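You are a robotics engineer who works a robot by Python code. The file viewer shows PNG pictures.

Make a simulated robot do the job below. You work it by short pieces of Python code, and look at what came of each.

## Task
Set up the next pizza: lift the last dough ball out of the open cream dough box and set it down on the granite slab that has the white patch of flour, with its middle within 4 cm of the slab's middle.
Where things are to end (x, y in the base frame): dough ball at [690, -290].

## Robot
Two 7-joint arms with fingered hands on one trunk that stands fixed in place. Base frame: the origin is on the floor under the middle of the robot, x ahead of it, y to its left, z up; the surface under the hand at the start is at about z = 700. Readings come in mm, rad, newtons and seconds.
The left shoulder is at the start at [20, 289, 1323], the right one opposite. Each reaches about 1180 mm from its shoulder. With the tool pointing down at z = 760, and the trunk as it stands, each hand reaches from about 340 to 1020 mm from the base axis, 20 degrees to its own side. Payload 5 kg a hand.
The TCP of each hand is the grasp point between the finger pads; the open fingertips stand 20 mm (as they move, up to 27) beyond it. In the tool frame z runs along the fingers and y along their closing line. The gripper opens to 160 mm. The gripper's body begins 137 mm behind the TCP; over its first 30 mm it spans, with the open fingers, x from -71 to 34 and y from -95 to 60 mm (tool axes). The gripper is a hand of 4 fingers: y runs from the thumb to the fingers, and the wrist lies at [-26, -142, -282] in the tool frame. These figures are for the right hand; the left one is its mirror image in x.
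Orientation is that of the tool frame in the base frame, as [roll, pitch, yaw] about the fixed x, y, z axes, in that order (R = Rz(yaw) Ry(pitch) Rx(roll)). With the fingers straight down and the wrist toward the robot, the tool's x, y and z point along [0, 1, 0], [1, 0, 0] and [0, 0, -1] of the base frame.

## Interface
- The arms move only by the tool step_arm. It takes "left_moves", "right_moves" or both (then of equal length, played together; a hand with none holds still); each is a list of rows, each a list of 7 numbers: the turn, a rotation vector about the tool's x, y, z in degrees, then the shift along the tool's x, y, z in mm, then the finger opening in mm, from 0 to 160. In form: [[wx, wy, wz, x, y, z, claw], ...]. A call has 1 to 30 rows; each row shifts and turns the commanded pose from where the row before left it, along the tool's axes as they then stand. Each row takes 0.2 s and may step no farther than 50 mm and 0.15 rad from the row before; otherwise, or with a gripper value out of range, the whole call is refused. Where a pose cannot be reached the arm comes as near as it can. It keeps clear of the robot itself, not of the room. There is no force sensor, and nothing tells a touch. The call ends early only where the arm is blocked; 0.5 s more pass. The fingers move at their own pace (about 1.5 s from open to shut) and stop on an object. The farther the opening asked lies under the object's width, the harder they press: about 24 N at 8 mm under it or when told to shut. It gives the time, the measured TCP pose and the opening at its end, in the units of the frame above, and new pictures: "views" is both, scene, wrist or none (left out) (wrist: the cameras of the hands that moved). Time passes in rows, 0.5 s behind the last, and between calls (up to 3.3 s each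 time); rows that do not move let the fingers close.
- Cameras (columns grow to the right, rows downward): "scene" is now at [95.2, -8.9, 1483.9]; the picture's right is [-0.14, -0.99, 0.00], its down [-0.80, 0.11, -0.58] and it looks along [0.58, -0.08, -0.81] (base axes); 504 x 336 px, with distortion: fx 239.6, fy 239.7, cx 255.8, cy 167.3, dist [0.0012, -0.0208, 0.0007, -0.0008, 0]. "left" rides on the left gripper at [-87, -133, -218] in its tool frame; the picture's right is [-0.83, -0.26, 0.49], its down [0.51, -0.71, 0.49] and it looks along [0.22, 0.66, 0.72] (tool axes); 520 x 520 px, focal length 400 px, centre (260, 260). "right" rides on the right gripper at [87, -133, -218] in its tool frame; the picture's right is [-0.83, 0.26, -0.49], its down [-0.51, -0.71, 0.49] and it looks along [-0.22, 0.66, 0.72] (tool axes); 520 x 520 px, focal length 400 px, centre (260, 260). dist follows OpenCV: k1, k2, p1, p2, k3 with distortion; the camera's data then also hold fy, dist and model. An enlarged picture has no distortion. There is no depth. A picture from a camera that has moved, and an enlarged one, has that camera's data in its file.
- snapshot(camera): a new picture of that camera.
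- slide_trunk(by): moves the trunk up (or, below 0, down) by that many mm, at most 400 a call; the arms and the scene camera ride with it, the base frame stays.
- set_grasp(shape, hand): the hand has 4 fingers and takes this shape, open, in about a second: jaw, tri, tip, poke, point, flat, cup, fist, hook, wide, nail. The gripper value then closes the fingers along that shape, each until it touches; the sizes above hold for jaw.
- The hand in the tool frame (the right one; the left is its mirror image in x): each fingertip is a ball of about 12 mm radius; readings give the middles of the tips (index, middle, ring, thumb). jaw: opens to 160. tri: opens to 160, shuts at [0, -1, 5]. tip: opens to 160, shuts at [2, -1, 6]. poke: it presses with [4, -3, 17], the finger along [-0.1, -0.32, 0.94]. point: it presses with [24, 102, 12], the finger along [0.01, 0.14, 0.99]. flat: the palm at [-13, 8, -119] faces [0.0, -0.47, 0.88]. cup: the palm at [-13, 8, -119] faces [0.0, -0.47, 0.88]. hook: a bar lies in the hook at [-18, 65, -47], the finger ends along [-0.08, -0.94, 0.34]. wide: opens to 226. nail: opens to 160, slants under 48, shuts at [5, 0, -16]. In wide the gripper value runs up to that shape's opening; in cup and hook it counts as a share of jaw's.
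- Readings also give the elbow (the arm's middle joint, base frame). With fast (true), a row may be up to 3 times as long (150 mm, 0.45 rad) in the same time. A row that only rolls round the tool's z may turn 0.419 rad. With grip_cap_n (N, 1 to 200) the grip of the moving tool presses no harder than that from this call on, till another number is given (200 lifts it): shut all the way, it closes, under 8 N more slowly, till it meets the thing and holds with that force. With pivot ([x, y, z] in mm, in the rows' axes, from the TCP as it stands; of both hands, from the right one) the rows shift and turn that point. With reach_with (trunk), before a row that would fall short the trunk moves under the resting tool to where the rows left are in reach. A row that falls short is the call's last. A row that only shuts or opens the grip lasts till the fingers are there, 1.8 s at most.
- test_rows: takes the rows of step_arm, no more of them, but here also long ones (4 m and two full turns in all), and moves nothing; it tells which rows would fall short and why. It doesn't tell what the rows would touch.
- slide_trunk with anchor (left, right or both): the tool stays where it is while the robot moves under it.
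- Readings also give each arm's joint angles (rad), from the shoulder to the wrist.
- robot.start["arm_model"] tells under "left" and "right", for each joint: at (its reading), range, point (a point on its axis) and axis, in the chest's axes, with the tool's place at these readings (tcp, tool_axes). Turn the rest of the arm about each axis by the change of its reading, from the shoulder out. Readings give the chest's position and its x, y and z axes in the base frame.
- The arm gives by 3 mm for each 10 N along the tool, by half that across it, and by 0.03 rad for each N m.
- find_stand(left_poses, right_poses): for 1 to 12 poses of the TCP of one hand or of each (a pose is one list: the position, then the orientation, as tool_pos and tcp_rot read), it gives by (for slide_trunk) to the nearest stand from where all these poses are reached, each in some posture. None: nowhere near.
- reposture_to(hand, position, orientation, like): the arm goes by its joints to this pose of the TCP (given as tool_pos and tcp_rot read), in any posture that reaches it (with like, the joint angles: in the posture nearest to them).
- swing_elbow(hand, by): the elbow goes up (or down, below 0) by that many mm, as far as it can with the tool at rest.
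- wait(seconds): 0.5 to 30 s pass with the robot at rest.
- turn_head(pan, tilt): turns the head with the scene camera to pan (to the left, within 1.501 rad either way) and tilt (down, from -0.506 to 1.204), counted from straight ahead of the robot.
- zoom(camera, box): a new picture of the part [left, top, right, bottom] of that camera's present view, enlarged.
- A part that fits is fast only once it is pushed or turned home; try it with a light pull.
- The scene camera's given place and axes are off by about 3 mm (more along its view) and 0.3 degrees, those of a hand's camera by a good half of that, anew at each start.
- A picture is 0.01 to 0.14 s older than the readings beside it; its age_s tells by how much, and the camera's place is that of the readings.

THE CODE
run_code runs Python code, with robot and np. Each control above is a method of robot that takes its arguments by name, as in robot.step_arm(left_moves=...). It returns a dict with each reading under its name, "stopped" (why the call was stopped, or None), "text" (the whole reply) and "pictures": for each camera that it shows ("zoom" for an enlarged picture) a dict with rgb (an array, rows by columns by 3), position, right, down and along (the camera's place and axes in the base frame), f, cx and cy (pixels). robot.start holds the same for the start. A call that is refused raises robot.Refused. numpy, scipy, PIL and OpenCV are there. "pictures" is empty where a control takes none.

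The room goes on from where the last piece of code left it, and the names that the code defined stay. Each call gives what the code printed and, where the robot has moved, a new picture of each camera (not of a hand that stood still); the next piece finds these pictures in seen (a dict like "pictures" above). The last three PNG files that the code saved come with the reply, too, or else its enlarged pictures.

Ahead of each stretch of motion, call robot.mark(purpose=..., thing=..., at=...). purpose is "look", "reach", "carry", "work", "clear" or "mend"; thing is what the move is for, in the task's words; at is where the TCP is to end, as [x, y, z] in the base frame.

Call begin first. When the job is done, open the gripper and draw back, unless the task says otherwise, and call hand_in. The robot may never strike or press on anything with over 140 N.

Request:
begin()

```text
The code runs in /workdir/runs/start0.
time: 0.0
left_tool_pos: [750.8, 367.2, 926.4]
left_tcp_rot: [-3.14, 0.002, 1.569]
left_gripper_width: 159.8
left_shape: jaw
left_fingertips: [[-11.1, 90.5, 5.2], [18.6, 91.5, 5.7], [48.0, 93.6, 0.1], [-0.4, -92.7, 2.8]]
left_joint angles: [2.244, 0.257, -0.005, 1.77, -0.005, 0.18, -0.251]
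left_elbow: [378.2, 403.9, 1562.7]
right_tool_pos: [720.8, -246.5, 917.9]
right_tcp_rot: [-3.139, -0.001, 1.571]
right_gripper_width: 159.4
right_shape: jaw
right_fingertips: [[11.0, 90.8, 5.2], [-19.3, 92.4, 5.9], [-48.3, 92.6, -0.1], [0.2, -93.2, 2.9]]
right_joint angles: [2.251, -0.038, 0.003, 1.887, 0.007, 0.288, 0.031]
right_elbow: [389.9, -275.4, 1578.8]
trunk travel left (down, up): [-325.0, 365.0]
chest position: [11.1, 1.8, 1322.6]
chest axes: [[1.0, 0.0, -0.0085], [0.0, 1.0, -0.001], [0.0085, 0.001, 1.0]]
head pan, tilt: [-0.141, 0.939]
at 0 s; pictures: scene, right, left
```

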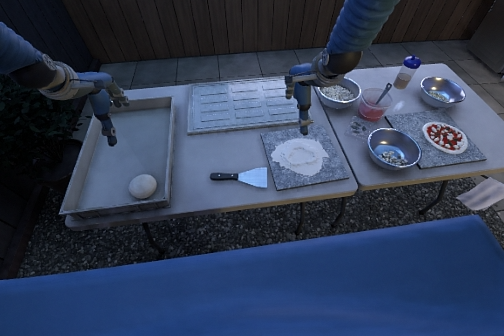

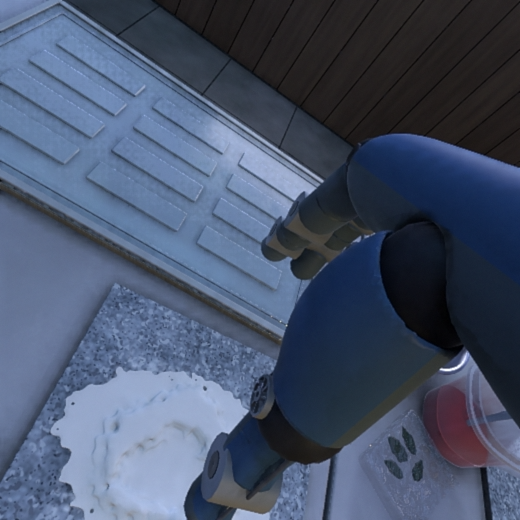

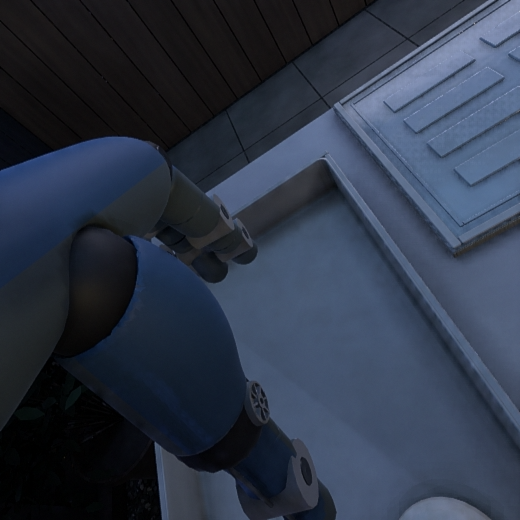

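```python
import numpy as np, cv2
from PIL import Image
print(robot.start.keys())
P=robot.start['pictures']
for k,v in P.items(): print(k,{a:b for a,b in v.items() if a!='rgb'})
print(robot.start['arm_model'])
z=robot.zoom(camera='scene',box=[100,150,184,234])
z1=z['pictures']['zoom']; print({a:b for a,b in z1.items() if a!='rgb'}, z1['rgb'].shape)
z=robot.zoom(camera='scene',box=[40,70,200,230])
z2=z['pictures']['zoom']
z=robot.zoom(camera='scene',box=[250,100,360,210])
z3=z['pictures']['zoom']
```

```text
dict_keys(['stopped', 'text', 'time', 'left_tool_pos', 'left_tcp_rot', 'left_gripper_width', 'left_shape', 'left_fingertips', 'left_joint angles', 'left_elbow', 'right_tool_pos', 'right_tcp_rot', 'right_gripper_width', 'right_shape', 'right_fingertips', 'right_joint angles', 'right_elbow', 'trunk travel left (down, up)', 'chest position', 'chest axes', 'head pan, tilt', 'pictures', 'arm_model'])
scene {'position': array([  95.2,   -8.9, 1483.9]), 'right': array([-0.1404, -0.9901,  0.0022]), 'down': array([-0.8036,  0.1127, -0.5845]), 'along': array([ 0.5784, -0.0838, -0.8114]), 'f': 239.6, 'cx': 255.8, 'cy': 167.3, 'fy': 239.7, 'dist': array([ 0.0012, -0.0208,  0.0007, -0.0008,  0.    ]), 'model': 'radial', 'age_s': 0.122}
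right {'position': array([ 588.5, -159.9, 1134.5]), 'right': array([ 0.2593, -0.834 ,  0.487 ]), 'down': array([-0.709 , -0.5068, -0.4904]), 'along': array([ 0.6559, -0.218 , -0.7228]), 'f': 400.3, 'cx': 260.0, 'cy': 260.0, 'age_s': 0.123}
left {'position': array([ 619.9,  281.6, 1146. ]), 'right': array([-0.2591, -0.8348, -0.4857]), 'down': array([-0.7094,  0.5057, -0.4907]), 'along': array([ 0.6554,  0.2174, -0.7234]), 'f': 400.3, 'cx': 260.0, 'cy': 260.0, 'age_s': 0.099}
{'left': {'at': [2.24502, 0.25587, -0.00593, 1.77064, -0.00524, 0.17942, -0.25063], 'range': [[-1.15192, 2.96706], [-0.40143, 2.56563], [-2.56563, 2.56563], [0.03491, 2.51327], [-2.86234, 2.86234], [-2.00713, 2.00713], [-3.00197, 3.00197]], 'point': [[8.7, 206.9, 1.2], [8.7, 287.8, 1.3], [109.4, 321.6, 83.2], [366.2, 400.9, 247.5], [457.8, 403.7, 146.3], [589.3, 391.5, -101.4], [623.1, 391.5, -144.8]], 'axis': [[0.0, -1.0, -0.001], [-0.6309, -0.0008, 0.7758], [-0.7506, -0.2524, -0.6106], [-0.2001, 0.9676, -0.1541], [-0.4682, 0.0437, 0.8825], [0.1956, -0.9689, 0.1517], [-0.6145, -0.0005, 0.7889]], 'slides': [False, False, False, False, False, False, False], 'tcp': [736.2, 365.3, -381.1], 'tool_axes': [[0.0001, 1.0, 0.0007], [0.9999, -0.0001, 0.016], [0.016, 0.0007, -0.9999]]}, 'right': {'at': [2.252, -0.03822, 0.00314, 1.886, 0.00663, 0.28728, 0.03211], 'range': [[-1.15192, 2.96706], [-0.40143, 2.56563], [-2.56563, 2.56563], [0.03491, 2.51327], [-2.86234, 2.86234], [-2.00713, 2.00713], [-3.00197, 3.00197]], 'point': [[8.7, -209.5, 0.8], [8.7, -290.4, 0.7], [112.1, -285.3, 86.1], [375.4, -273.4, 258.4], [456.0, -273.2, 148.1], [558.7, -275.4, -113.1], [592.5, -275.4, -156.5]], 'axis': [[0.0, -1.0, -0.001], [0.6364, 0.0008, -0.7714], [0.7708, 0.0377, 0.6359], [-0.0315, 0.9993, -0.021], [0.366, -0.008, -0.9306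], [0.0254, -0.9995, 0.0186], [0.6146, 0.0009, -0.7889]], 'slides': [False, False, False, False, False, False, False], 'tcp': [705.7, -248.7, -392.7], 'tool_axes': [[-0.0001, 1.0, 0.0011], [0.9999, 0.0001, 0.0161], [0.0161, 0.0011, -0.9999]]}}
{'position': array([  95.2,   -8.9, 1483.9]), 'right': array([-0.1404, -0.9901,  0.0022]), 'down': array([-0.8036,  0.1127, -0.5845]), 'along': array([ 0.5784, -0.0838, -0.8114]), 'f': 943.9, 'cx': 700.8, 'cy': 68.4, 'age_s': 0.122} (332, 504, 3)
at 0 s; pictures: 002_zoom.png, 003_zoom.png, 004_zoom.png
```

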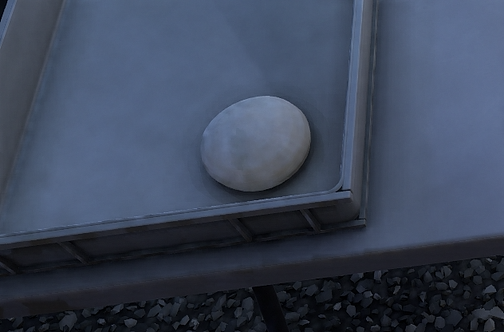

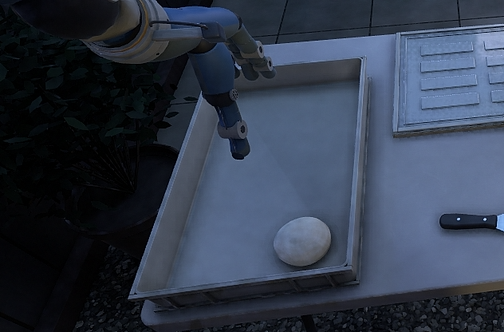

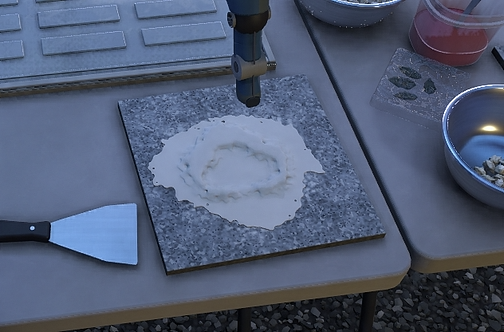

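```python
def ray(p,u,v):
    d=p['along']+p['right']*(u-p['cx'])/p['f']+p['down']*(v-p['cy'])/p.get('fy',p['f'])
    return d/np.linalg.norm(d)
def hit(p,u,v,z):
    d=ray(p,u,v); return p['position']+d*(z-p['position'][2])/d[2]
def proj(p,X):
    d=np.array(X,float)-p['position']; w=d@p['along']
    return np.array([p['cx']+p['f']*(d@p['right'])/w,p['cy']+p['f']*(d@p['down'])/w])
def tri(obs):
    A=np.zeros((3,3));b=np.zeros(3)
    for p,u,v in obs:
        d=ray(p,u,v);M=np.eye(3)-np.outer(d,d);A+=M;b+=M@p['position']
    X=np.linalg.solve(A,b)
    return X,[np.round(proj(p,X)-[u,v],1) for p,u,v in obs]
def save(p,name,k=2,gain=1.0,gamma=0.7):
    a=p['rgb'].astype(float)/255
    a=np.clip(a*gain,0,1)**gamma
    Image.fromarray((a*255).astype(np.uint8)).resize((int(a.shape[1]*k),int(a.shape[0]*k)),Image.BICUBIC).save(name)
for zz in (700,715,730):
    print(zz,'ball',hit(z1,256,143,zz+0).round(), 'slab',[hit(z3,u,v,zz).round() for u,v in [(118,101),(305,74),(385,234),(167,271)]])
zl=robot.zoom(camera='left',box=[330,380,520,520])['pictures']['zoom']
zl2=robot.zoom(camera='left',box=[220,60,420,260])['pictures']['zoom']
save(z1,'a.png',2,1.4);save(z2,'b.png',2,1.4);save(P['left'],'c.png',2,1.4)
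```

```text
700 ball [626. 349. 700.] slab [array([ 837., -138.,  700.]), array([ 853., -431.,  700.]), array([ 554., -446.,  700.]), array([ 539., -154.,  700.])]
715 ball [616. 342. 715.] slab [array([ 822., -135.,  715.]), array([ 839., -423.,  715.]), array([ 545., -437.,  715.]), array([ 530., -151.,  715.])]
730 ball [605. 335. 730.] slab [array([ 808., -133.,  730.]), array([ 824., -415.,  730.]), array([ 536., -429.,  730.]), array([ 522., -149.,  730.])]
at 0 s; pictures: a.png, b.png, c.png
```

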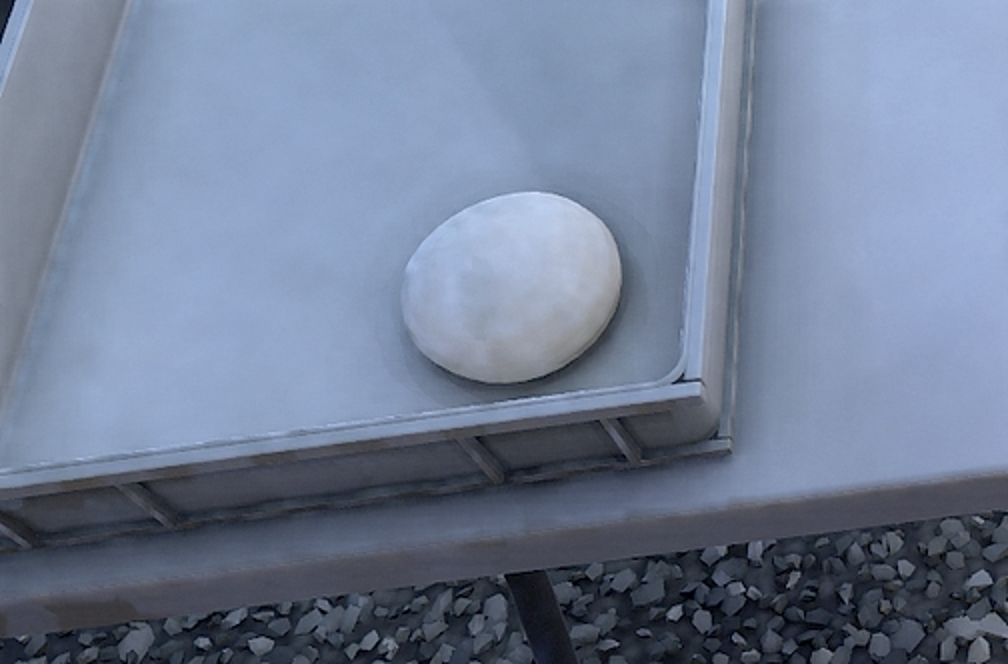

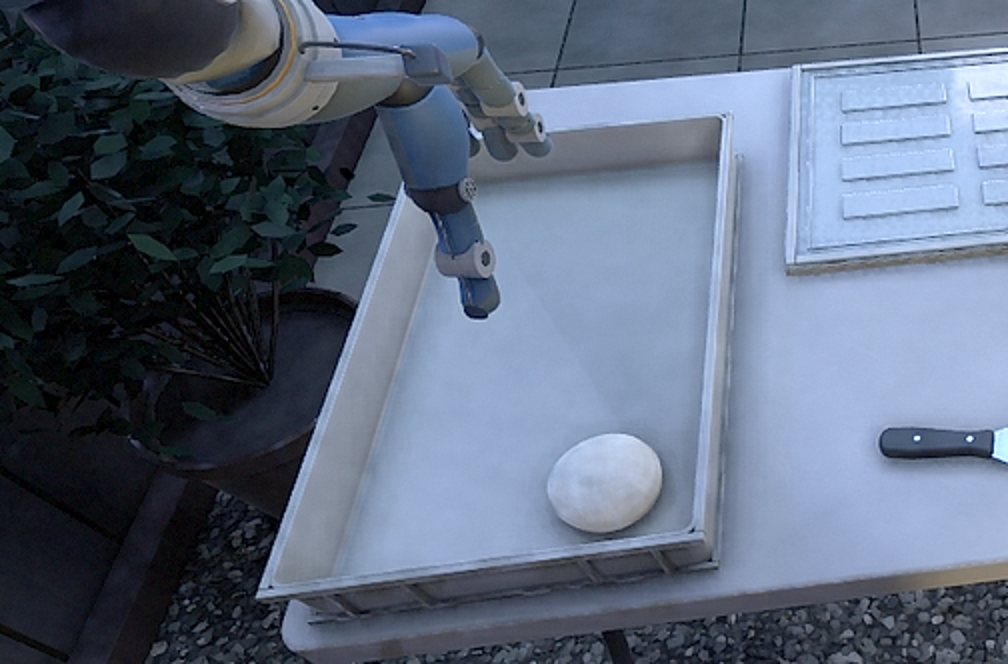

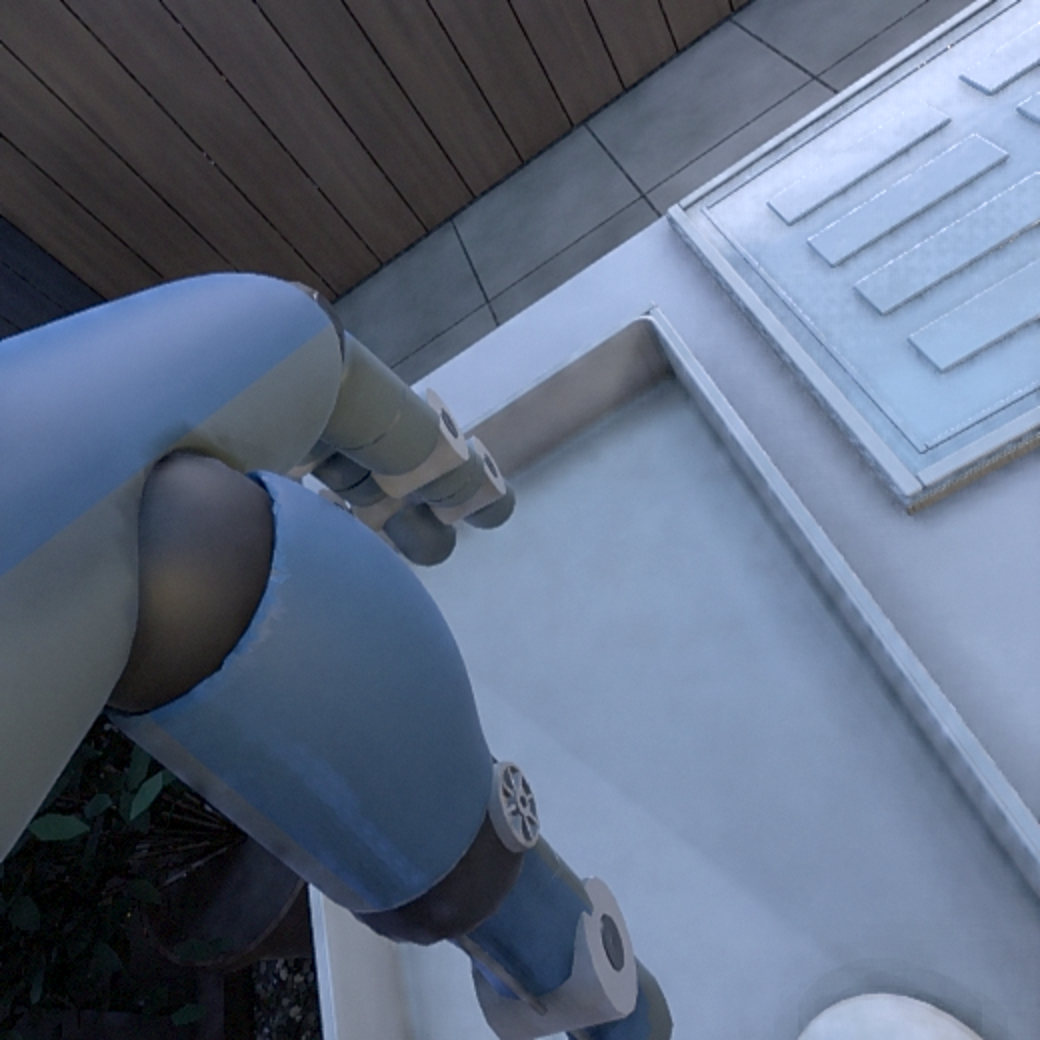

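```python
L=P['left'];R_=P['right']
print('box far right top',tri([(L,653/2,309/2),(z2,731/2,114/2)]))
print('box far right floor',tri([(L,672/2,375/2),(z2,718/2,160/2)]))
print('lid far left top',tri([(L,671/2,208/2),(z2,793/2,66/2)]))
print('lid near left top',tri([(L,908/2,499/2),(z2,787/2,265/2)]))
print('lid near left bot',tri([(L,910/2,513/2),(z2,787/2,275/2)]))
print('slab far left',tri([(R_,116,283),(z3,118,101)]))
for zz in (760,770,780):
    print(zz,[hit(z2,u/2,v/2,zz).round() for u,v in [(731,114),(703,539),(258,598)]], 'inner',[hit(z1,u/2,v/2,zz).round() for u,v in [(685,370),(708,0),(640,384),(0,470)]])
print('base flange',hit(z1,732/2,452/2,700), hit(z1,757/2,0,700))
# ball outline
g=cv2.cvtColor(z1['rgb'],cv2.COLOR_RGB2LAB)
zb=robot.zoom(camera='scene',box=[118,166,168,208])['pictures']['zoom']
print({a:b for a,b in zb.items() if a!='rgb'}, zb['rgb'].shape)
save(zb,'a.png',2,1.6); save(zl,'b.png',2,1.6)
```

```text
box far right top (array([1099.05985002,  248.69182412,  742.75589454]), [array([-0.2, -0.6]), array([-0.1,  0.4])])
box far right floor (array([1039.64961163,  263.56604869,  728.37671702]), [array([0.2, 1.3]), array([ 0.2, -0.8])])
lid far left top (array([1235.04771368,  186.04865599,  710.24459247]), [array([0.3, 0.6]), array([-0.1, -0.4])])
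lid near left top (array([877.0436218 , 186.96951459, 705.41029522]), [array([ 0.2, -1.6]), array([-0.4,  0.7])])
lid near left bot (array([874.21475881, 189.185427  , 693.82722711]), [array([ 0.1, -0.9]), array([-0.3,  0.4])])
slab far left (array([ 827.55812829, -135.97136976,  709.80228035]), [array([0.1, 0.3]), array([-0.2, -0.1])])
760 [array([1077.,  243.,  760.]), array([517., 234., 760.]), array([513., 581., 760.])] inner [array([531., 242., 760.]), array([742., 247., 760.]), array([527., 260., 760.]), array([522., 521., 760.])]
770 [array([1064.,  239.,  770.]), array([511., 230., 770.]), array([507., 573., 770.])] inner [array([525., 238., 770.]), array([733., 243., 770.]), array([521., 256., 770.]), array([517., 514., 770.])]
780 [array([1050.,  236.,  780.]), array([505., 227., 780.]), array([501., 565., 780.])] inner [array([519., 235., 780.]), array([724., 240., 780.]), array([515., 253., 780.]), array([511., 507., 780.])]
base flange [520.87380143 237.70617147 700.        ] [792.31676357 241.71779541 700.        ]
{'position': array([  95.2,   -8.9, 1483.9]), 'right': array([-0.1404, -0.9901,  0.0022]), 'down': array([-0.8036,  0.1127, -0.5845]), 'along': array([ 0.5784, -0.0838, -0.8114]), 'f': 1887.8, 'cx': 1140.8, 'cy': 10.9, 'age_s': 0.122} (332, 504, 3)
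at 0 s; pictures: a.png, b.png
```

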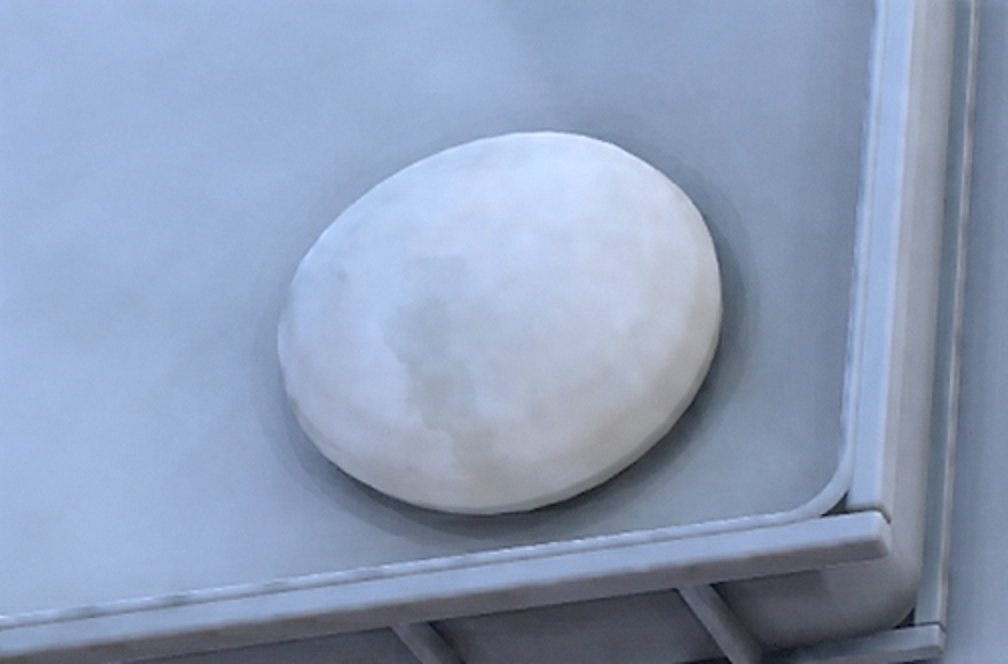

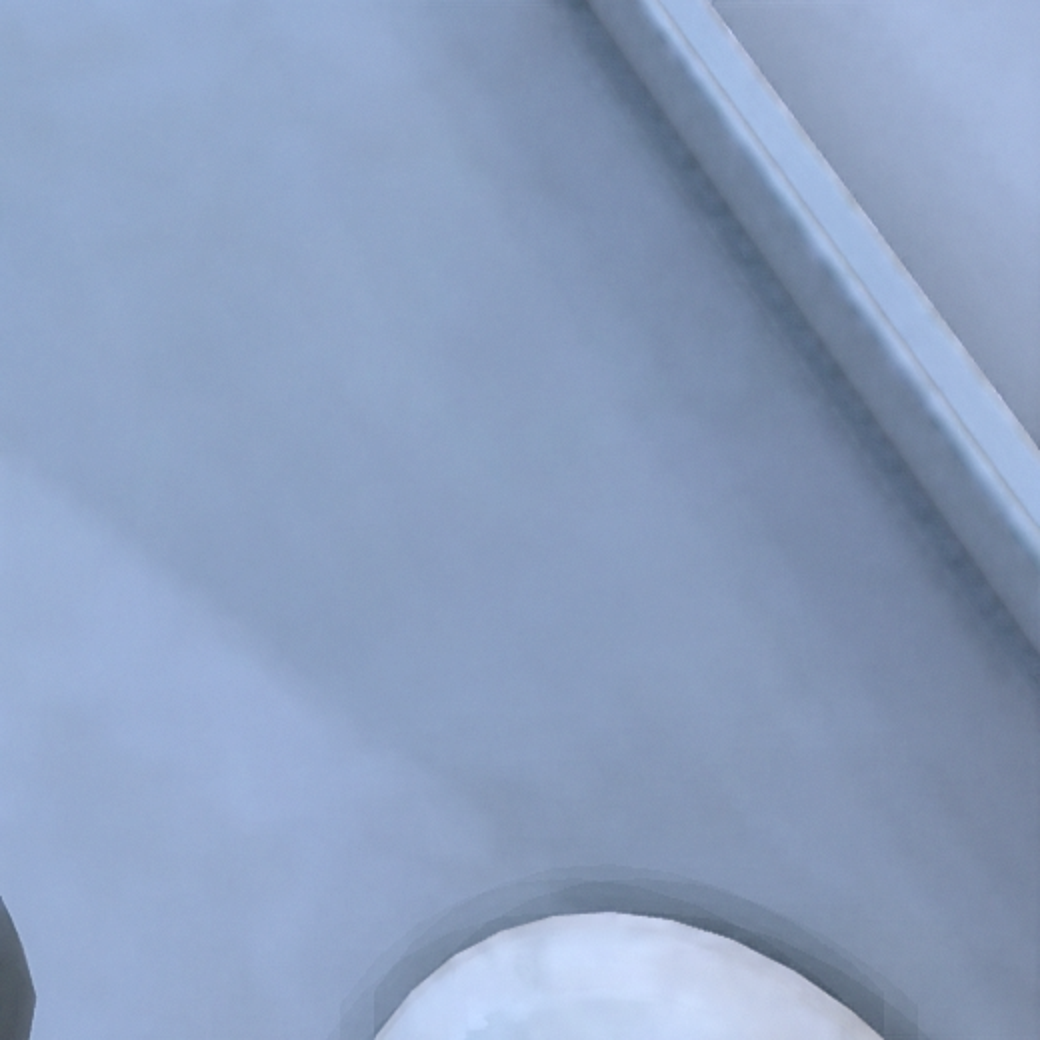

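```python
from scipy.optimize import least_squares
from scipy.spatial.transform import Rotation as Rot
o1=np.array([(540,131),(600,140),(660,172),(700,220),(718,270),(721,305),(712,350),(685,400),(640,450),(580,490),(520,511),(480,514),(420,506),(360,480),(310,435),(285,390),(278,340),(290,290),(325,235),(380,185),(440,153),(490,137)])/2
o2=np.array([(376,1038),(410,995),(460,952),(510,926),(560,914),(610,911),(660,917),(720,935),(790,968),(850,1010),(884,1038)])/2
def fit(obs,floor=None,x0=[610,340,725,48,48,25,0]):
    def res(x):
        c=x[:3];s=x[3:6];Rz=Rot.from_euler('z',x[6]).as_matrix();r=[]
        for p,o in obs:
            for u,v in o:
                d=(Rz.T@ray(p,u,v))/s;q=(Rz.T@(p['position']-c))/s;d/=np.linalg.norm(d)
                r.append((np.linalg.norm(q-(q@d)*d)-1)*45)
        if floor is not None: r.append((x[2]-x[5]-floor)*1.0)
        r.append((x[3]-x[4])*0.1)
        return r
    s=least_squares(res,x0);return s.x.round(1),np.std(s.fun).round(2)
print(fit([(zb,o1),(zl,o2)]))
for f in (695,700,705): print(f,fit([(zb,o1),(zl,o2)],f))
for zz in (745,750,755):
    print(zz,[hit(z2,u/2,v/2,zz).round() for u,v in [(731,114),(703,539),(258,598)]], 'inner',[hit(z1,u/2,v/2,zz).round() for u,v in [(685,370),(708,0),(640,384),(0,470)]], 'left', hit(zl,650/2,0,zz).round(),hit(zl,1040/2,535/2,zz).round())
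print(robot.start['left_tool_pos'],robot.start['right_tool_pos'])
```

```text
(array([ 610.6,  338.7,  723.5,   47.3,   55.5,    0. , 1007.5]), np.float64(0.98))
695 (array([ 613.3,  340.7,  718.6,   52.6,   47.3,   23.4, 1009.1]), np.float64(1.06))
700 (array([ 612.5,  340.1,  720. ,   53.4,   47.3,   19.8, 1009.1]), np.float64(1.03))
705 (array([ 611.9,  339.6,  721.1,   54.1,   47.3,   16. , 1009.1]), np.float64(1.01))
745 [array([1098.,  248.,  745.]), array([526., 239., 745.]), array([521., 593., 745.])] inner [array([540., 247., 745.]), array([756., 252., 745.]), array([536., 266., 745.]), array([531., 532., 745.])] left [778. 248. 745.] [681. 245. 745.]
750 [array([1091.,  246.,  750.]), array([523., 237., 750.]), array([518., 589., 750.])] inner [array([537., 245., 750.]), array([751., 250., 750.]), array([533., 264., 750.]), array([528., 529., 750.])] left [776. 248. 750.] [680. 246. 750.]
755 [array([1084.,  244.,  755.]), array([520., 235., 755.]), array([515., 585., 755.])] inner [array([534., 243., 755.]), array([747., 248., 755.]), array([530., 262., 755.]), array([525., 525., 755.])] left [774. 249. 755.] [680. 246. 755.]
[750.8, 367.2, 926.4] [720.8, -246.5, 917.9]
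at 0 s; pictures: none, as the robot has not moved
```

```python
def fit(obs,floor=None,x0=[610,340,722,52,48,22,0.3]):
    def res(x):
        c=x[:3];s=x[3:6];Rz=Rot.from_euler('z',x[6]).as_matrix();r=[]
        for p,o in obs:
            for u,v in o:
                d=(Rz.T@ray(p,u,v))/s;q=(Rz.T@(p['position']-c))/s;d/=np.linalg.norm(d)
                r.append((np.linalg.norm(q-(q@d)*d)-1)*45)
        if floor is not None: r.append((x[2]-x[5]-floor)*1.0)
        r.append((x[3]-x[4])*0.1)
        return r
    s=least_squares(res,x0);x=s.x.copy();x[6]=np.degrees(x[6])%180;return x.round(1),np.std(s.fun).round(2)
for f in (690,695,700,705): print(f,fit([(zb,o1),(zl,o2)],f))
def Rdown(yaw):
    return Rot.from_euler('z',yaw,degrees=True)*Rot.from_matrix(np.array([[0,1,0],[1,0,0],[0,0,-1.]]).T)
def pose(r,h): return np.array(r[h+'_tool_pos'],float),Rot.from_euler('xyz',r[h+'_tcp_rot'])
def rows_from(p0,R0,poses):
    rows=[]
    for p,R,w in poses:
        rows.append([*(R0.inv()*R).as_rotvec(degrees=True),*R0.inv().apply(np.array(p)-p0),float(w)])
        p0,R0=np.array(p,float),R
    return [[float(round(a,3)) for a in r] for r in rows]
pl,Rl=pose(robot.start,'left');pr,Rr=pose(robot.start,'right')
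Y=-48
lr=rows_from(pl,Rl,[([612,340,830],Rdown(Y),135),([612,340,732],Rdown(Y),135),([612,340,850],Rdown(Y),90),([650,25,860],Rdown(Y),90),([690,-290,830],Rdown(Y),90),([690,-290,738],Rdown(Y),90),([680,-270,880],Rdown(Y),140)])
rr=rows_from(pr,Rr,[([660,-580,950],Rdown(-15),160)]*7)
t=robot.test_rows(left_moves=lr,right_moves=rr);print(t['text'])
```

```text
690 (array([614.2, 341.3, 717.1,  51.7,  47.3,  26.8,  38.4]), np.float64(1.1))
695 (array([613.3, 340.7, 718.6,  52.6,  47.3,  23.4,  37.1]), np.float64(1.06))
700 (array([612.5, 340.1, 720. ,  53.4,  47.3,  19.8,  36.3]), np.float64(1.03))
705 (array([611.9, 339.6, 721.1,  54.1,  47.3,  16. ,  35.8]), np.float64(1.01))
every row is in reach
left fingertips at the last pose, as now bent (base frame): [[734.0, -346.0, 876.0], [757.0, -327.0, 876.0], [779.0, -308.0, 882.0], [619.0, -202.0, 878.0]]
right fingertips at the last pose, as now bent (base frame): [[750.0, -594.0, 946.0], [743.0, -623.0, 945.0], [737.0, -652.0, 951.0], [569.0, -557.0, 948.0]]
at 0 s; pictures: scene
```

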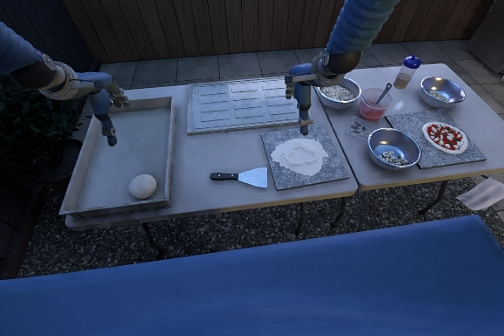

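```python
from scipy.spatial.transform import Slerp
def ease(n):
    t=np.arange(1,n+1)/n
    return 0.5*t+0.5*(1-np.cos(np.pi*t))/2
def bez(pts,s):
    pts=[np.array(p,float) for p in pts]
    while len(pts)>1: pts=[a*(1-s)+b*s for a,b in zip(pts[:-1],pts[1:])]
    return pts[0]
def path(pts,R0,R1,w0,w1,n):
    sl=Slerp([0,1],Rot.concatenate([R0,R1]))
    return [(bez(pts,s),sl(min(s,1.0)),w0+(w1-w0)*s) for s in ease(n)]
Y=-46
pre=np.array([607,335,815.])
n=10
lp=path([pl,[620,338,900],pre],Rl,Rdown(Y),160,122,n)
rp=path([pr,[690,-410,960],[660,-580,950]],Rr,Rdown(-15),160,160,n)
lr=rows_from(pl,Rl,lp);rr=rows_from(pr,Rr,rp)
print(np.max([np.linalg.norm(r[3:6]) for r in lr+rr]),np.max([np.linalg.norm(r[:3]) for r in lr+rr]))
robot.mark(purpose='reach',thing='dough ball',at=[607,335,732])
r=robot.step_arm(left_moves=lr,right_moves=rr,views='both');print(r['text'])
```

```text
43.361128917499364 5.841029874945001
time: 3.4
left_tool_pos: [608.1, 333.2, 818.4]
left_tcp_rot: [3.141, -0.004, 0.77]
left_gripper_width: 122.2
left_shape: jaw
left_fingertips: [[-9.4, 73.0, 6.1], [19.0, 73.6, 6.0], [49.0, 73.8, 0.1], [0.0, -74.1, 5.0]]
left_joint angles: [2.021, 0.826, 0.344, 1.864, -0.75, -0.002, -0.723]
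left_elbow: [313.6, 611.9, 1427.1]
right_tool_pos: [659.4, -581.3, 951.7]
right_tcp_rot: [3.134, 0.001, 1.312]
right_gripper_width: 159.4
right_shape: jaw
right_fingertips: [[11.0, 90.8, 5.2], [-19.3, 92.4, 5.9], [-48.3, 92.6, -0.1], [0.2, -93.2, 2.9]]
right_joint angles: [2.421, 0.496, -0.288, 1.874, -0.237, 0.206, -0.091]
right_elbow: [300.9, -511.1, 1593.9]
left joints allow a turn about the tool's z of: [2.967, -6.283]
right joints allow a turn about the tool's z of: [3.316, -3.142]
trunk travel left (down, up): [-325.0, 365.0]
chest position: [9.8, 0.5, 1322.9]
chest axes: [[1.0, -0.0001, -0.0071], [0.0001, 1.0, 0.0004], [0.0071, -0.0004, 1.0]]
head pan, tilt: [-0.141, 0.939]
at 3 s; pictures: scene, right, left
```

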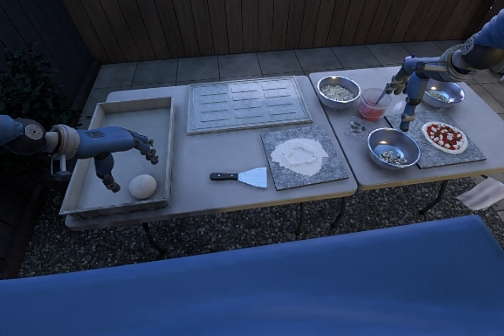

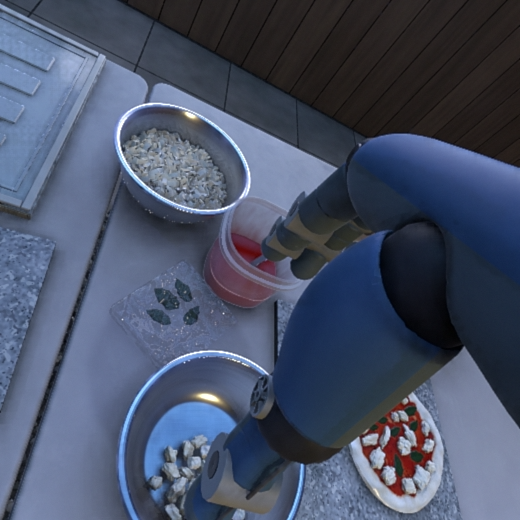

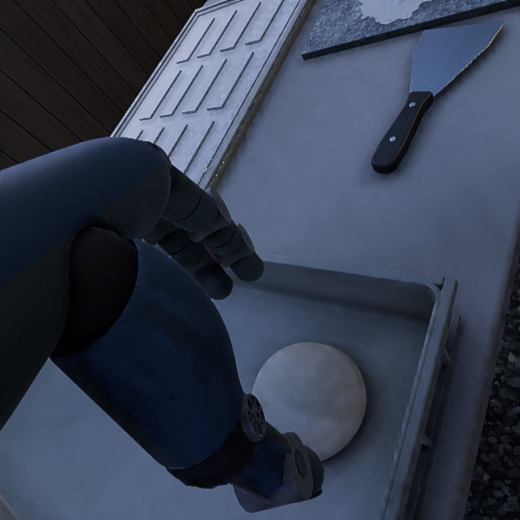

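```python
L2=seen['left'];S2=seen['scene']
zl3=robot.zoom(camera='left',box=[220,250,480,510])['pictures']['zoom']
zs=robot.zoom(camera='scene',box=[85,130,185,220])['pictures']['zoom']
print({a:b for a,b in zl3.items() if a!='rgb'}, zl3['rgb'].shape)
save(zl3,'a.png',2,1.8);save(zs,'b.png',2,1.6)
```

```text
{'position': array([ 451.5,  368.5, 1036.6]), 'right': array([-0.7782, -0.3944, -0.4888]), 'down': array([-0.1291,  0.8621, -0.49  ]), 'along': array([ 0.6146, -0.3182, -0.7219]), 'f': 800.6, 'cx': 80.0, 'cy': 20.0, 'age_s': 0.12} (520, 520, 3)
at 3 s; pictures: a.png, b.png
```

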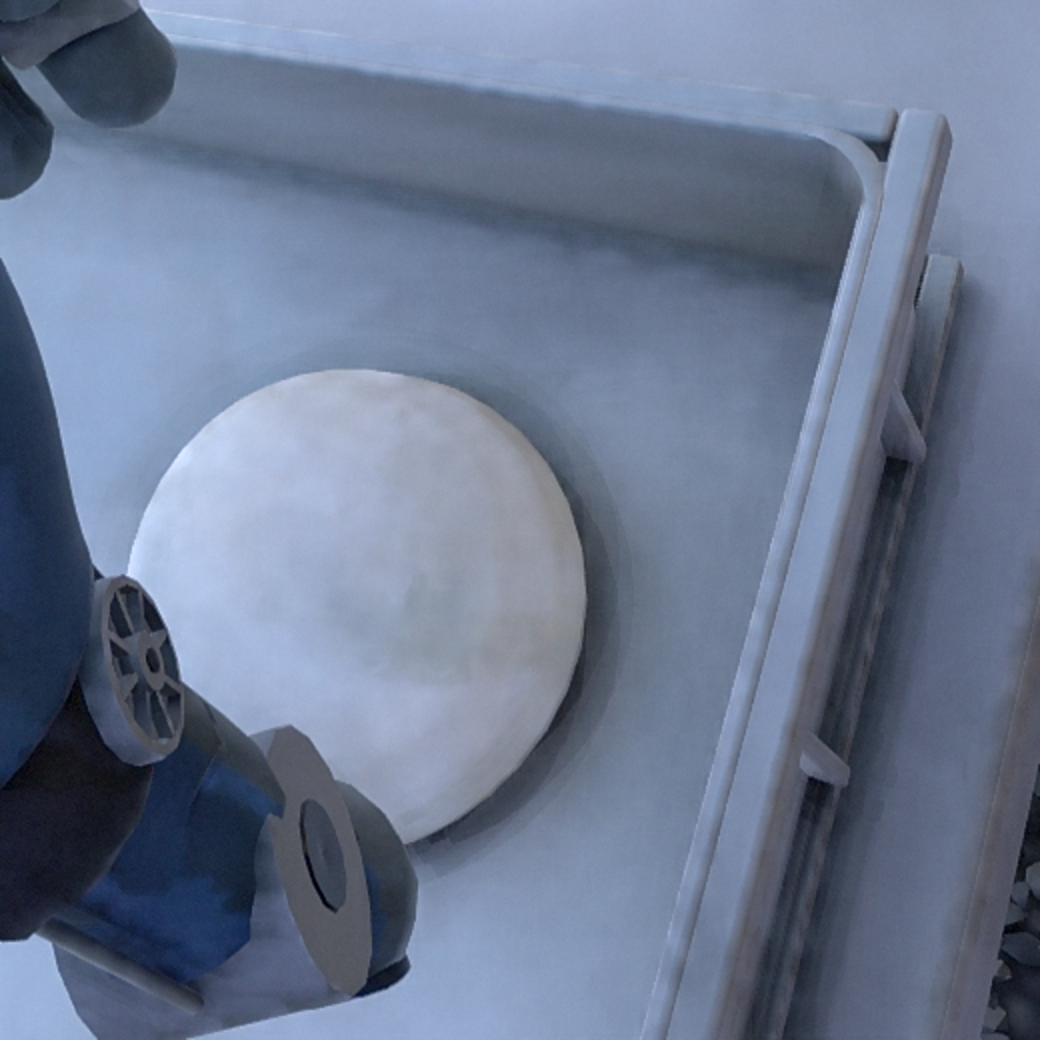

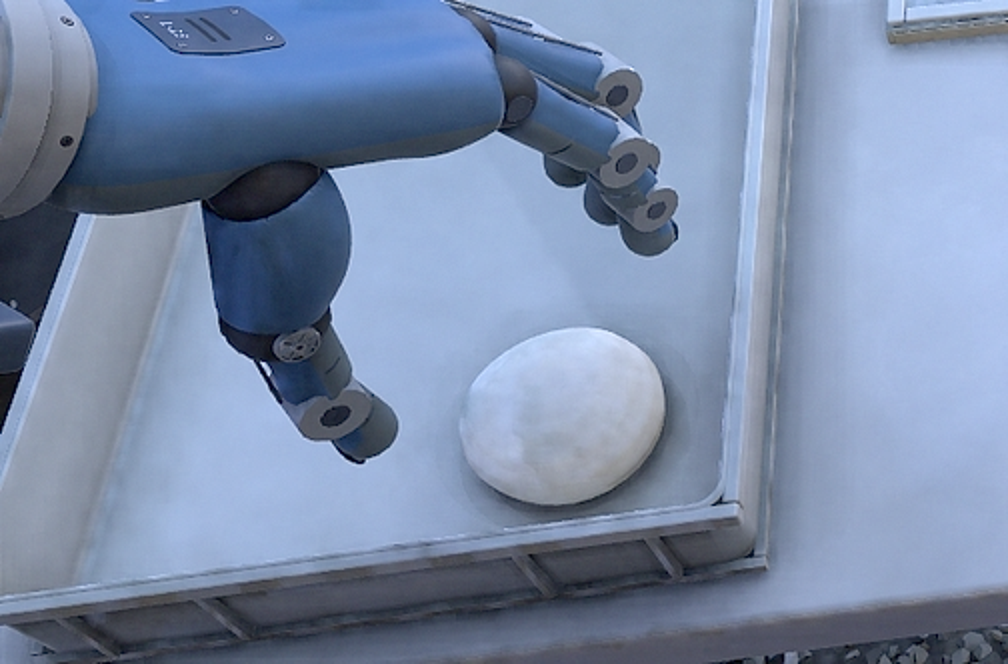

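```python
o3=np.array([(130,565),(145,512),(175,460),(215,417),(260,390),(310,373),(360,369),(420,378),(470,397),(520,432),(555,475),(578,530),(587,590),(582,650),(562,705),(530,755),(490,796),(450,824),(412,842)])/2
for f in (None,695,700,705): print(f,fit([(zb,o1),(zl,o2),(zl3,o3)],f))
print('rim end',tri([(zl3,905/2,111/2),(zb,880/2,511/2)]))
print('rim gap',tri([(zl3,884/2,161/2),(zb,846/2,511/2)]))
print('flange',tri([(zl3,958/2,260/2),(zb,940/2,632/2)]))
print('rib foot',tri([(zl3,924/2,455/2),(z1,637/2,459/2)]),tri([(zl3,848/2,778/2),(z1,499/2,479/2)]))
for zz in (745,750,755):
    print(zz,'near inner',[hit(zl3,u/2,v/2,zz).round() for u,v in [(862,205),(745,640),(643,1038)]],'right inner',[hit(zl3,u/2,v/2,zz).round() for u,v in [(800,137),(500,92),(180,45)]])
for zz in (700,705):print('floor edge',[hit(zl3,u/2,v/2,zz).round() for u,v in [(820,275),(500,212),(180,155)]])
print('slab',tri([(L2,302,55),(z3,118,101)]))
```

```text
None (array([615.9, 344. , 712.3,  49.9,  48. ,  32.3,  24.5]), np.float64(1.36))
695 (array([615.1, 343.8, 714.8,  51.6,  48.3,  22. ,  25.5]), np.float64(1.58))
700 (array([614.9, 343.7, 715.3,  52.2,  48.4,  17.7,  26.4]), np.float64(1.71))
705 (array([614.8, 343.7, 715.7,  52.7,  48.5,  12.8,  27.3]), np.float64(1.83))
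rim end (array([523.51265358, 235.08701992, 758.73455861]), [array([-3.6, -2.5]), array([-1.2,  3.4])])
rim gap (array([525.97643088, 243.65284438, 755.38407836]), [array([-4.8, -3.5]), array([-1.6,  4.6])])
flange (array([521.77206069, 238.70769024, 702.49627658]), [array([-6.1, -4.9]), array([-2.6,  6.3])])
rib foot (array([518.54813372, 279.93363792, 703.66707132]), [array([-5.9, -5.6]), array([-1.5,  3. ])]) (array([517.45279669, 340.9016469 , 703.29444951]), [array([-5.8, -7.2]), array([-1.9,  2.9])])
745 near inner [array([528., 250., 745.]), array([527., 331., 745.]), array([526., 393., 745.])] right inner [array([543., 238., 745.]), array([606., 239., 745.]), array([693., 240., 745.])]
750 near inner [array([527., 252., 750.]), array([526., 332., 750.]), array([525., 393., 750.])] right inner [array([541., 240., 750.]), array([603., 241., 750.]), array([689., 243., 750.])]
755 near inner [array([526., 254., 755.]), array([525., 332., 755.]), array([523., 393., 755.])] right inner [array([539., 243., 755.]), array([600., 243., 755.]), array([685., 245., 755.])]
floor edge [array([544., 249., 700.]), array([618., 250., 700.]), array([714., 253., 700.])]
floor edge [array([543., 250., 705.]), array([616., 252., 705.]), array([710., 255., 705.])]
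slab (array([ 829.39446291, -136.67549824,  707.34207742]), [array([-0.,  0.]), array([0. , 0.1])])
at 3 s; pictures: none, as the robot has not moved
```

```python
from PIL import ImageDraw
p1,R1=pose(r,'left')
tips=[p1+R1.apply(t) for t in r['left_fingertips']]
print(np.round(tips,1))
def overlay(p,pts,name,k=2,rad=12,gain=1.7):
    save(p,name,k,gain);im=Image.open(name);d=ImageDraw.Draw(im)
    for X in pts:
        u,v=proj(p,X)*k;rr_=rad*p['f']/((X-p['position'])@p['along'])*k
        d.ellipse([u-rr_,v-rr_,u+rr_,v+rr_],outline='red');d.point([u,v],fill='red')
    im.save(name)
zl4=robot.zoom(camera='left',box=[170,220,470,520])['pictures']['zoom']
overlay(zl4,tips,'a.png');overlay(zs,tips,'b.png')
def fit1(obs,zc,h):
    def res(x):
        c=np.array([x[0],x[1],zc]);s=np.array([x[2],x[3],h]);Rz=Rot.from_euler('z',x[4]).as_matrix();r=[]
        for p,o in obs:
            for u,v in o:
                d=(Rz.T@ray(p,u,v))/s;q=(Rz.T@(p['position']-c))/s;d/=np.linalg.norm(d)
                r.append((np.linalg.norm(q-(q@d)*d)-1)*45)
        return r
    s=least_squares(res,[612,340,50,48,0.4]);x=s.x.copy();x[4]=np.degrees(x[4])%180;return x.round(1),np.std(s.fun).round(2)
for zc,h in [(718,20),(722,22),(726,25),(728,28)]:
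    print(zc,h,'hand',fit1([(zl3,o3)],zc,h),'scene',fit1([(zb,o1)],zc,h))
```

```text
[[652.2 274.3 812.3]
 [673.  293.6 812.5]
 [694.7 314.3 818.5]
 [556.5 386.4 813.4]]
718 20 hand (array([614. , 346.2,  51.9,  48.4,  15.3]), np.float64(0.34)) scene (array([614.2, 340.4,  52.8,  48.5,  34.4]), np.float64(0.46))
722 22 hand (array([611.8, 346.5,  51. ,  47.7,  17. ]), np.float64(0.34)) scene (array([611.4, 338.5,  52. ,  48.3,  34.5]), np.float64(0.46))
726 25 hand (array([609.5, 346.8,  50. ,  47. ,  20.2]), np.float64(0.34)) scene (array([608.6, 336.6,  50.7,  48. ,  34.6]), np.float64(0.46))
728 28 hand (array([608.3, 347. ,  49.3,  46.5,  24.4]), np.float64(0.34)) scene (array([607.1, 335.6,  49.5,  47.9,  35.1]), np.float64(0.46))
at 3 s; pictures: a.png, b.png
```

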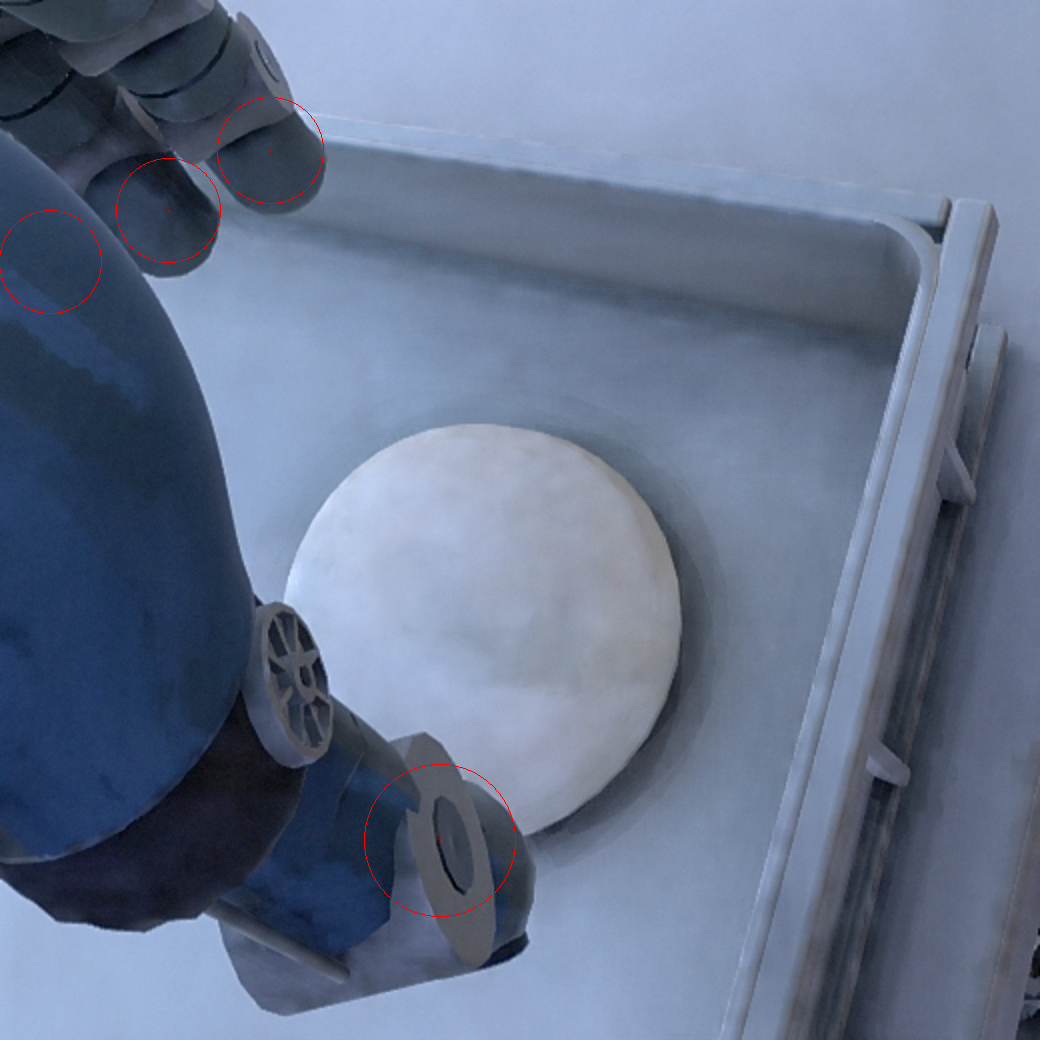

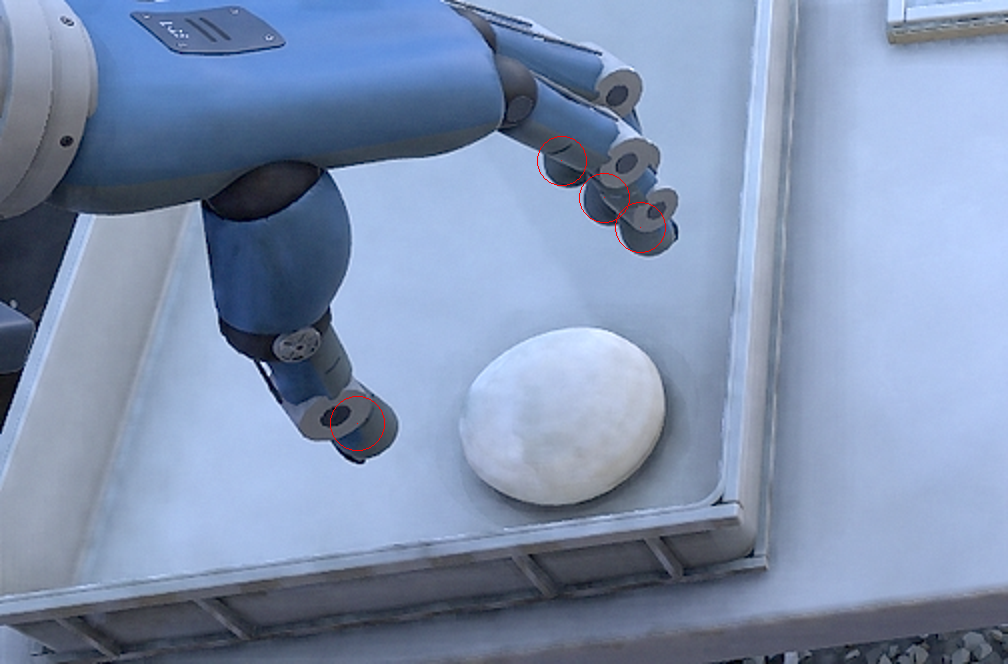

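```python
s=robot.snapshot(camera='left');print(s['text'])
for nm,ob in [('thumb cap',[(zl4,452/2,842/2),(zs,335/2,414/2)]),('index cap',[(zl4,265/2,60/2),(zs,656/2,210/2)]),('thumb upper',[(zl4,303/2,678/2),(zs,297/2,344/2)]),('thumb nail',[(zl4,524/2,950/2),(zs,360/2,462/2)])]:
    X,e=tri(ob);print(nm,X.round(1),R1.inv().apply(X-p1).round(1),e)
```

```text
taken
thumb cap [545.4 383.5 836.5] [-10.  -79.8 -18.2] [array([-3.8, -4.3]), array([-0.7,  1.7])]
index cap [647.8 261.  830.3] [-21.7  79.5 -11.9] [array([1.7, 0.7]), array([-0.2, -0.8])]
thumb upper [543.3 371.4 891.9] [-19.6 -72.5 -73.6] [array([-3.8, -2.7]), array([-0.2,  1.3])]
thumb nail [549.5 396.1 789.7] [  1.6 -85.9  28.7] [array([-4.7, -6.8]), array([-1.5,  2.4])]
at 3 s; pictures: none, as the robot has not moved
```

```python
cmd=pre.copy();Rc=Rdown(Y)
g=np.array([607.5,339,725.])
lp=[(p,R,116) for p,R,w in path([cmd,[607.5,339,770],g],Rc,Rc,116,116,6)]
robot.mark(purpose='reach',thing='dough ball',at=g.tolist())
r=robot.step_arm(left_moves=rows_from(cmd,Rc,lp),views='both');print(r['text']);cmd=g.copy()
zs=robot.zoom(camera='scene',box=[85,130,185,220])['pictures']['zoom']
save(zs,'b.png',2,1.6);save(r['pictures']['left'],'a.png',2,1.8)
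```

```text
time: 5.1
left_tool_pos: [608.2, 338.4, 728.0]
left_tcp_rot: [-3.141, -0.002, 0.77]
left_gripper_width: 118.1
left_shape: jaw
left_fingertips: [[-9.7, 69.5, 6.7], [18.9, 71.1, 6.2], [47.8, 71.0, -0.2], [0.5, -72.1, 4.6]]
left_joint angles: [1.751, 0.845, 0.501, 1.728, -0.798, 0.026, -0.773]
left_elbow: [330.0, 613.0, 1348.5]
right_tool_pos: [659.6, -581.3, 951.5]
right_tcp_rot: [3.136, 0.002, 1.311]
right_gripper_width: 159.4
right_shape: jaw
right_fingertips: [[11.0, 90.8, 5.2], [-19.3, 92.4, 5.9], [-48.3, 92.6, -0.1], [0.2, -93.2, 2.9]]
right_joint angles: [2.421, 0.496, -0.288, 1.874, -0.237, 0.204, -0.091]
right_elbow: [300.2, -511.3, 1596.8]
left joints allow a turn about the tool's z of: [2.793, -6.283]
trunk travel left (down, up): [-325.0, 365.0]
chest position: [10.2, 0.5, 1322.9]
chest axes: [[1.0, 0.0001, -0.0073], [0.0, 1.0, 0.0004], [0.0073, -0.0004, 1.0]]
head pan, tilt: [-0.141, 0.939]
at 5 s; pictures: scene, left, b.png, a.png
```

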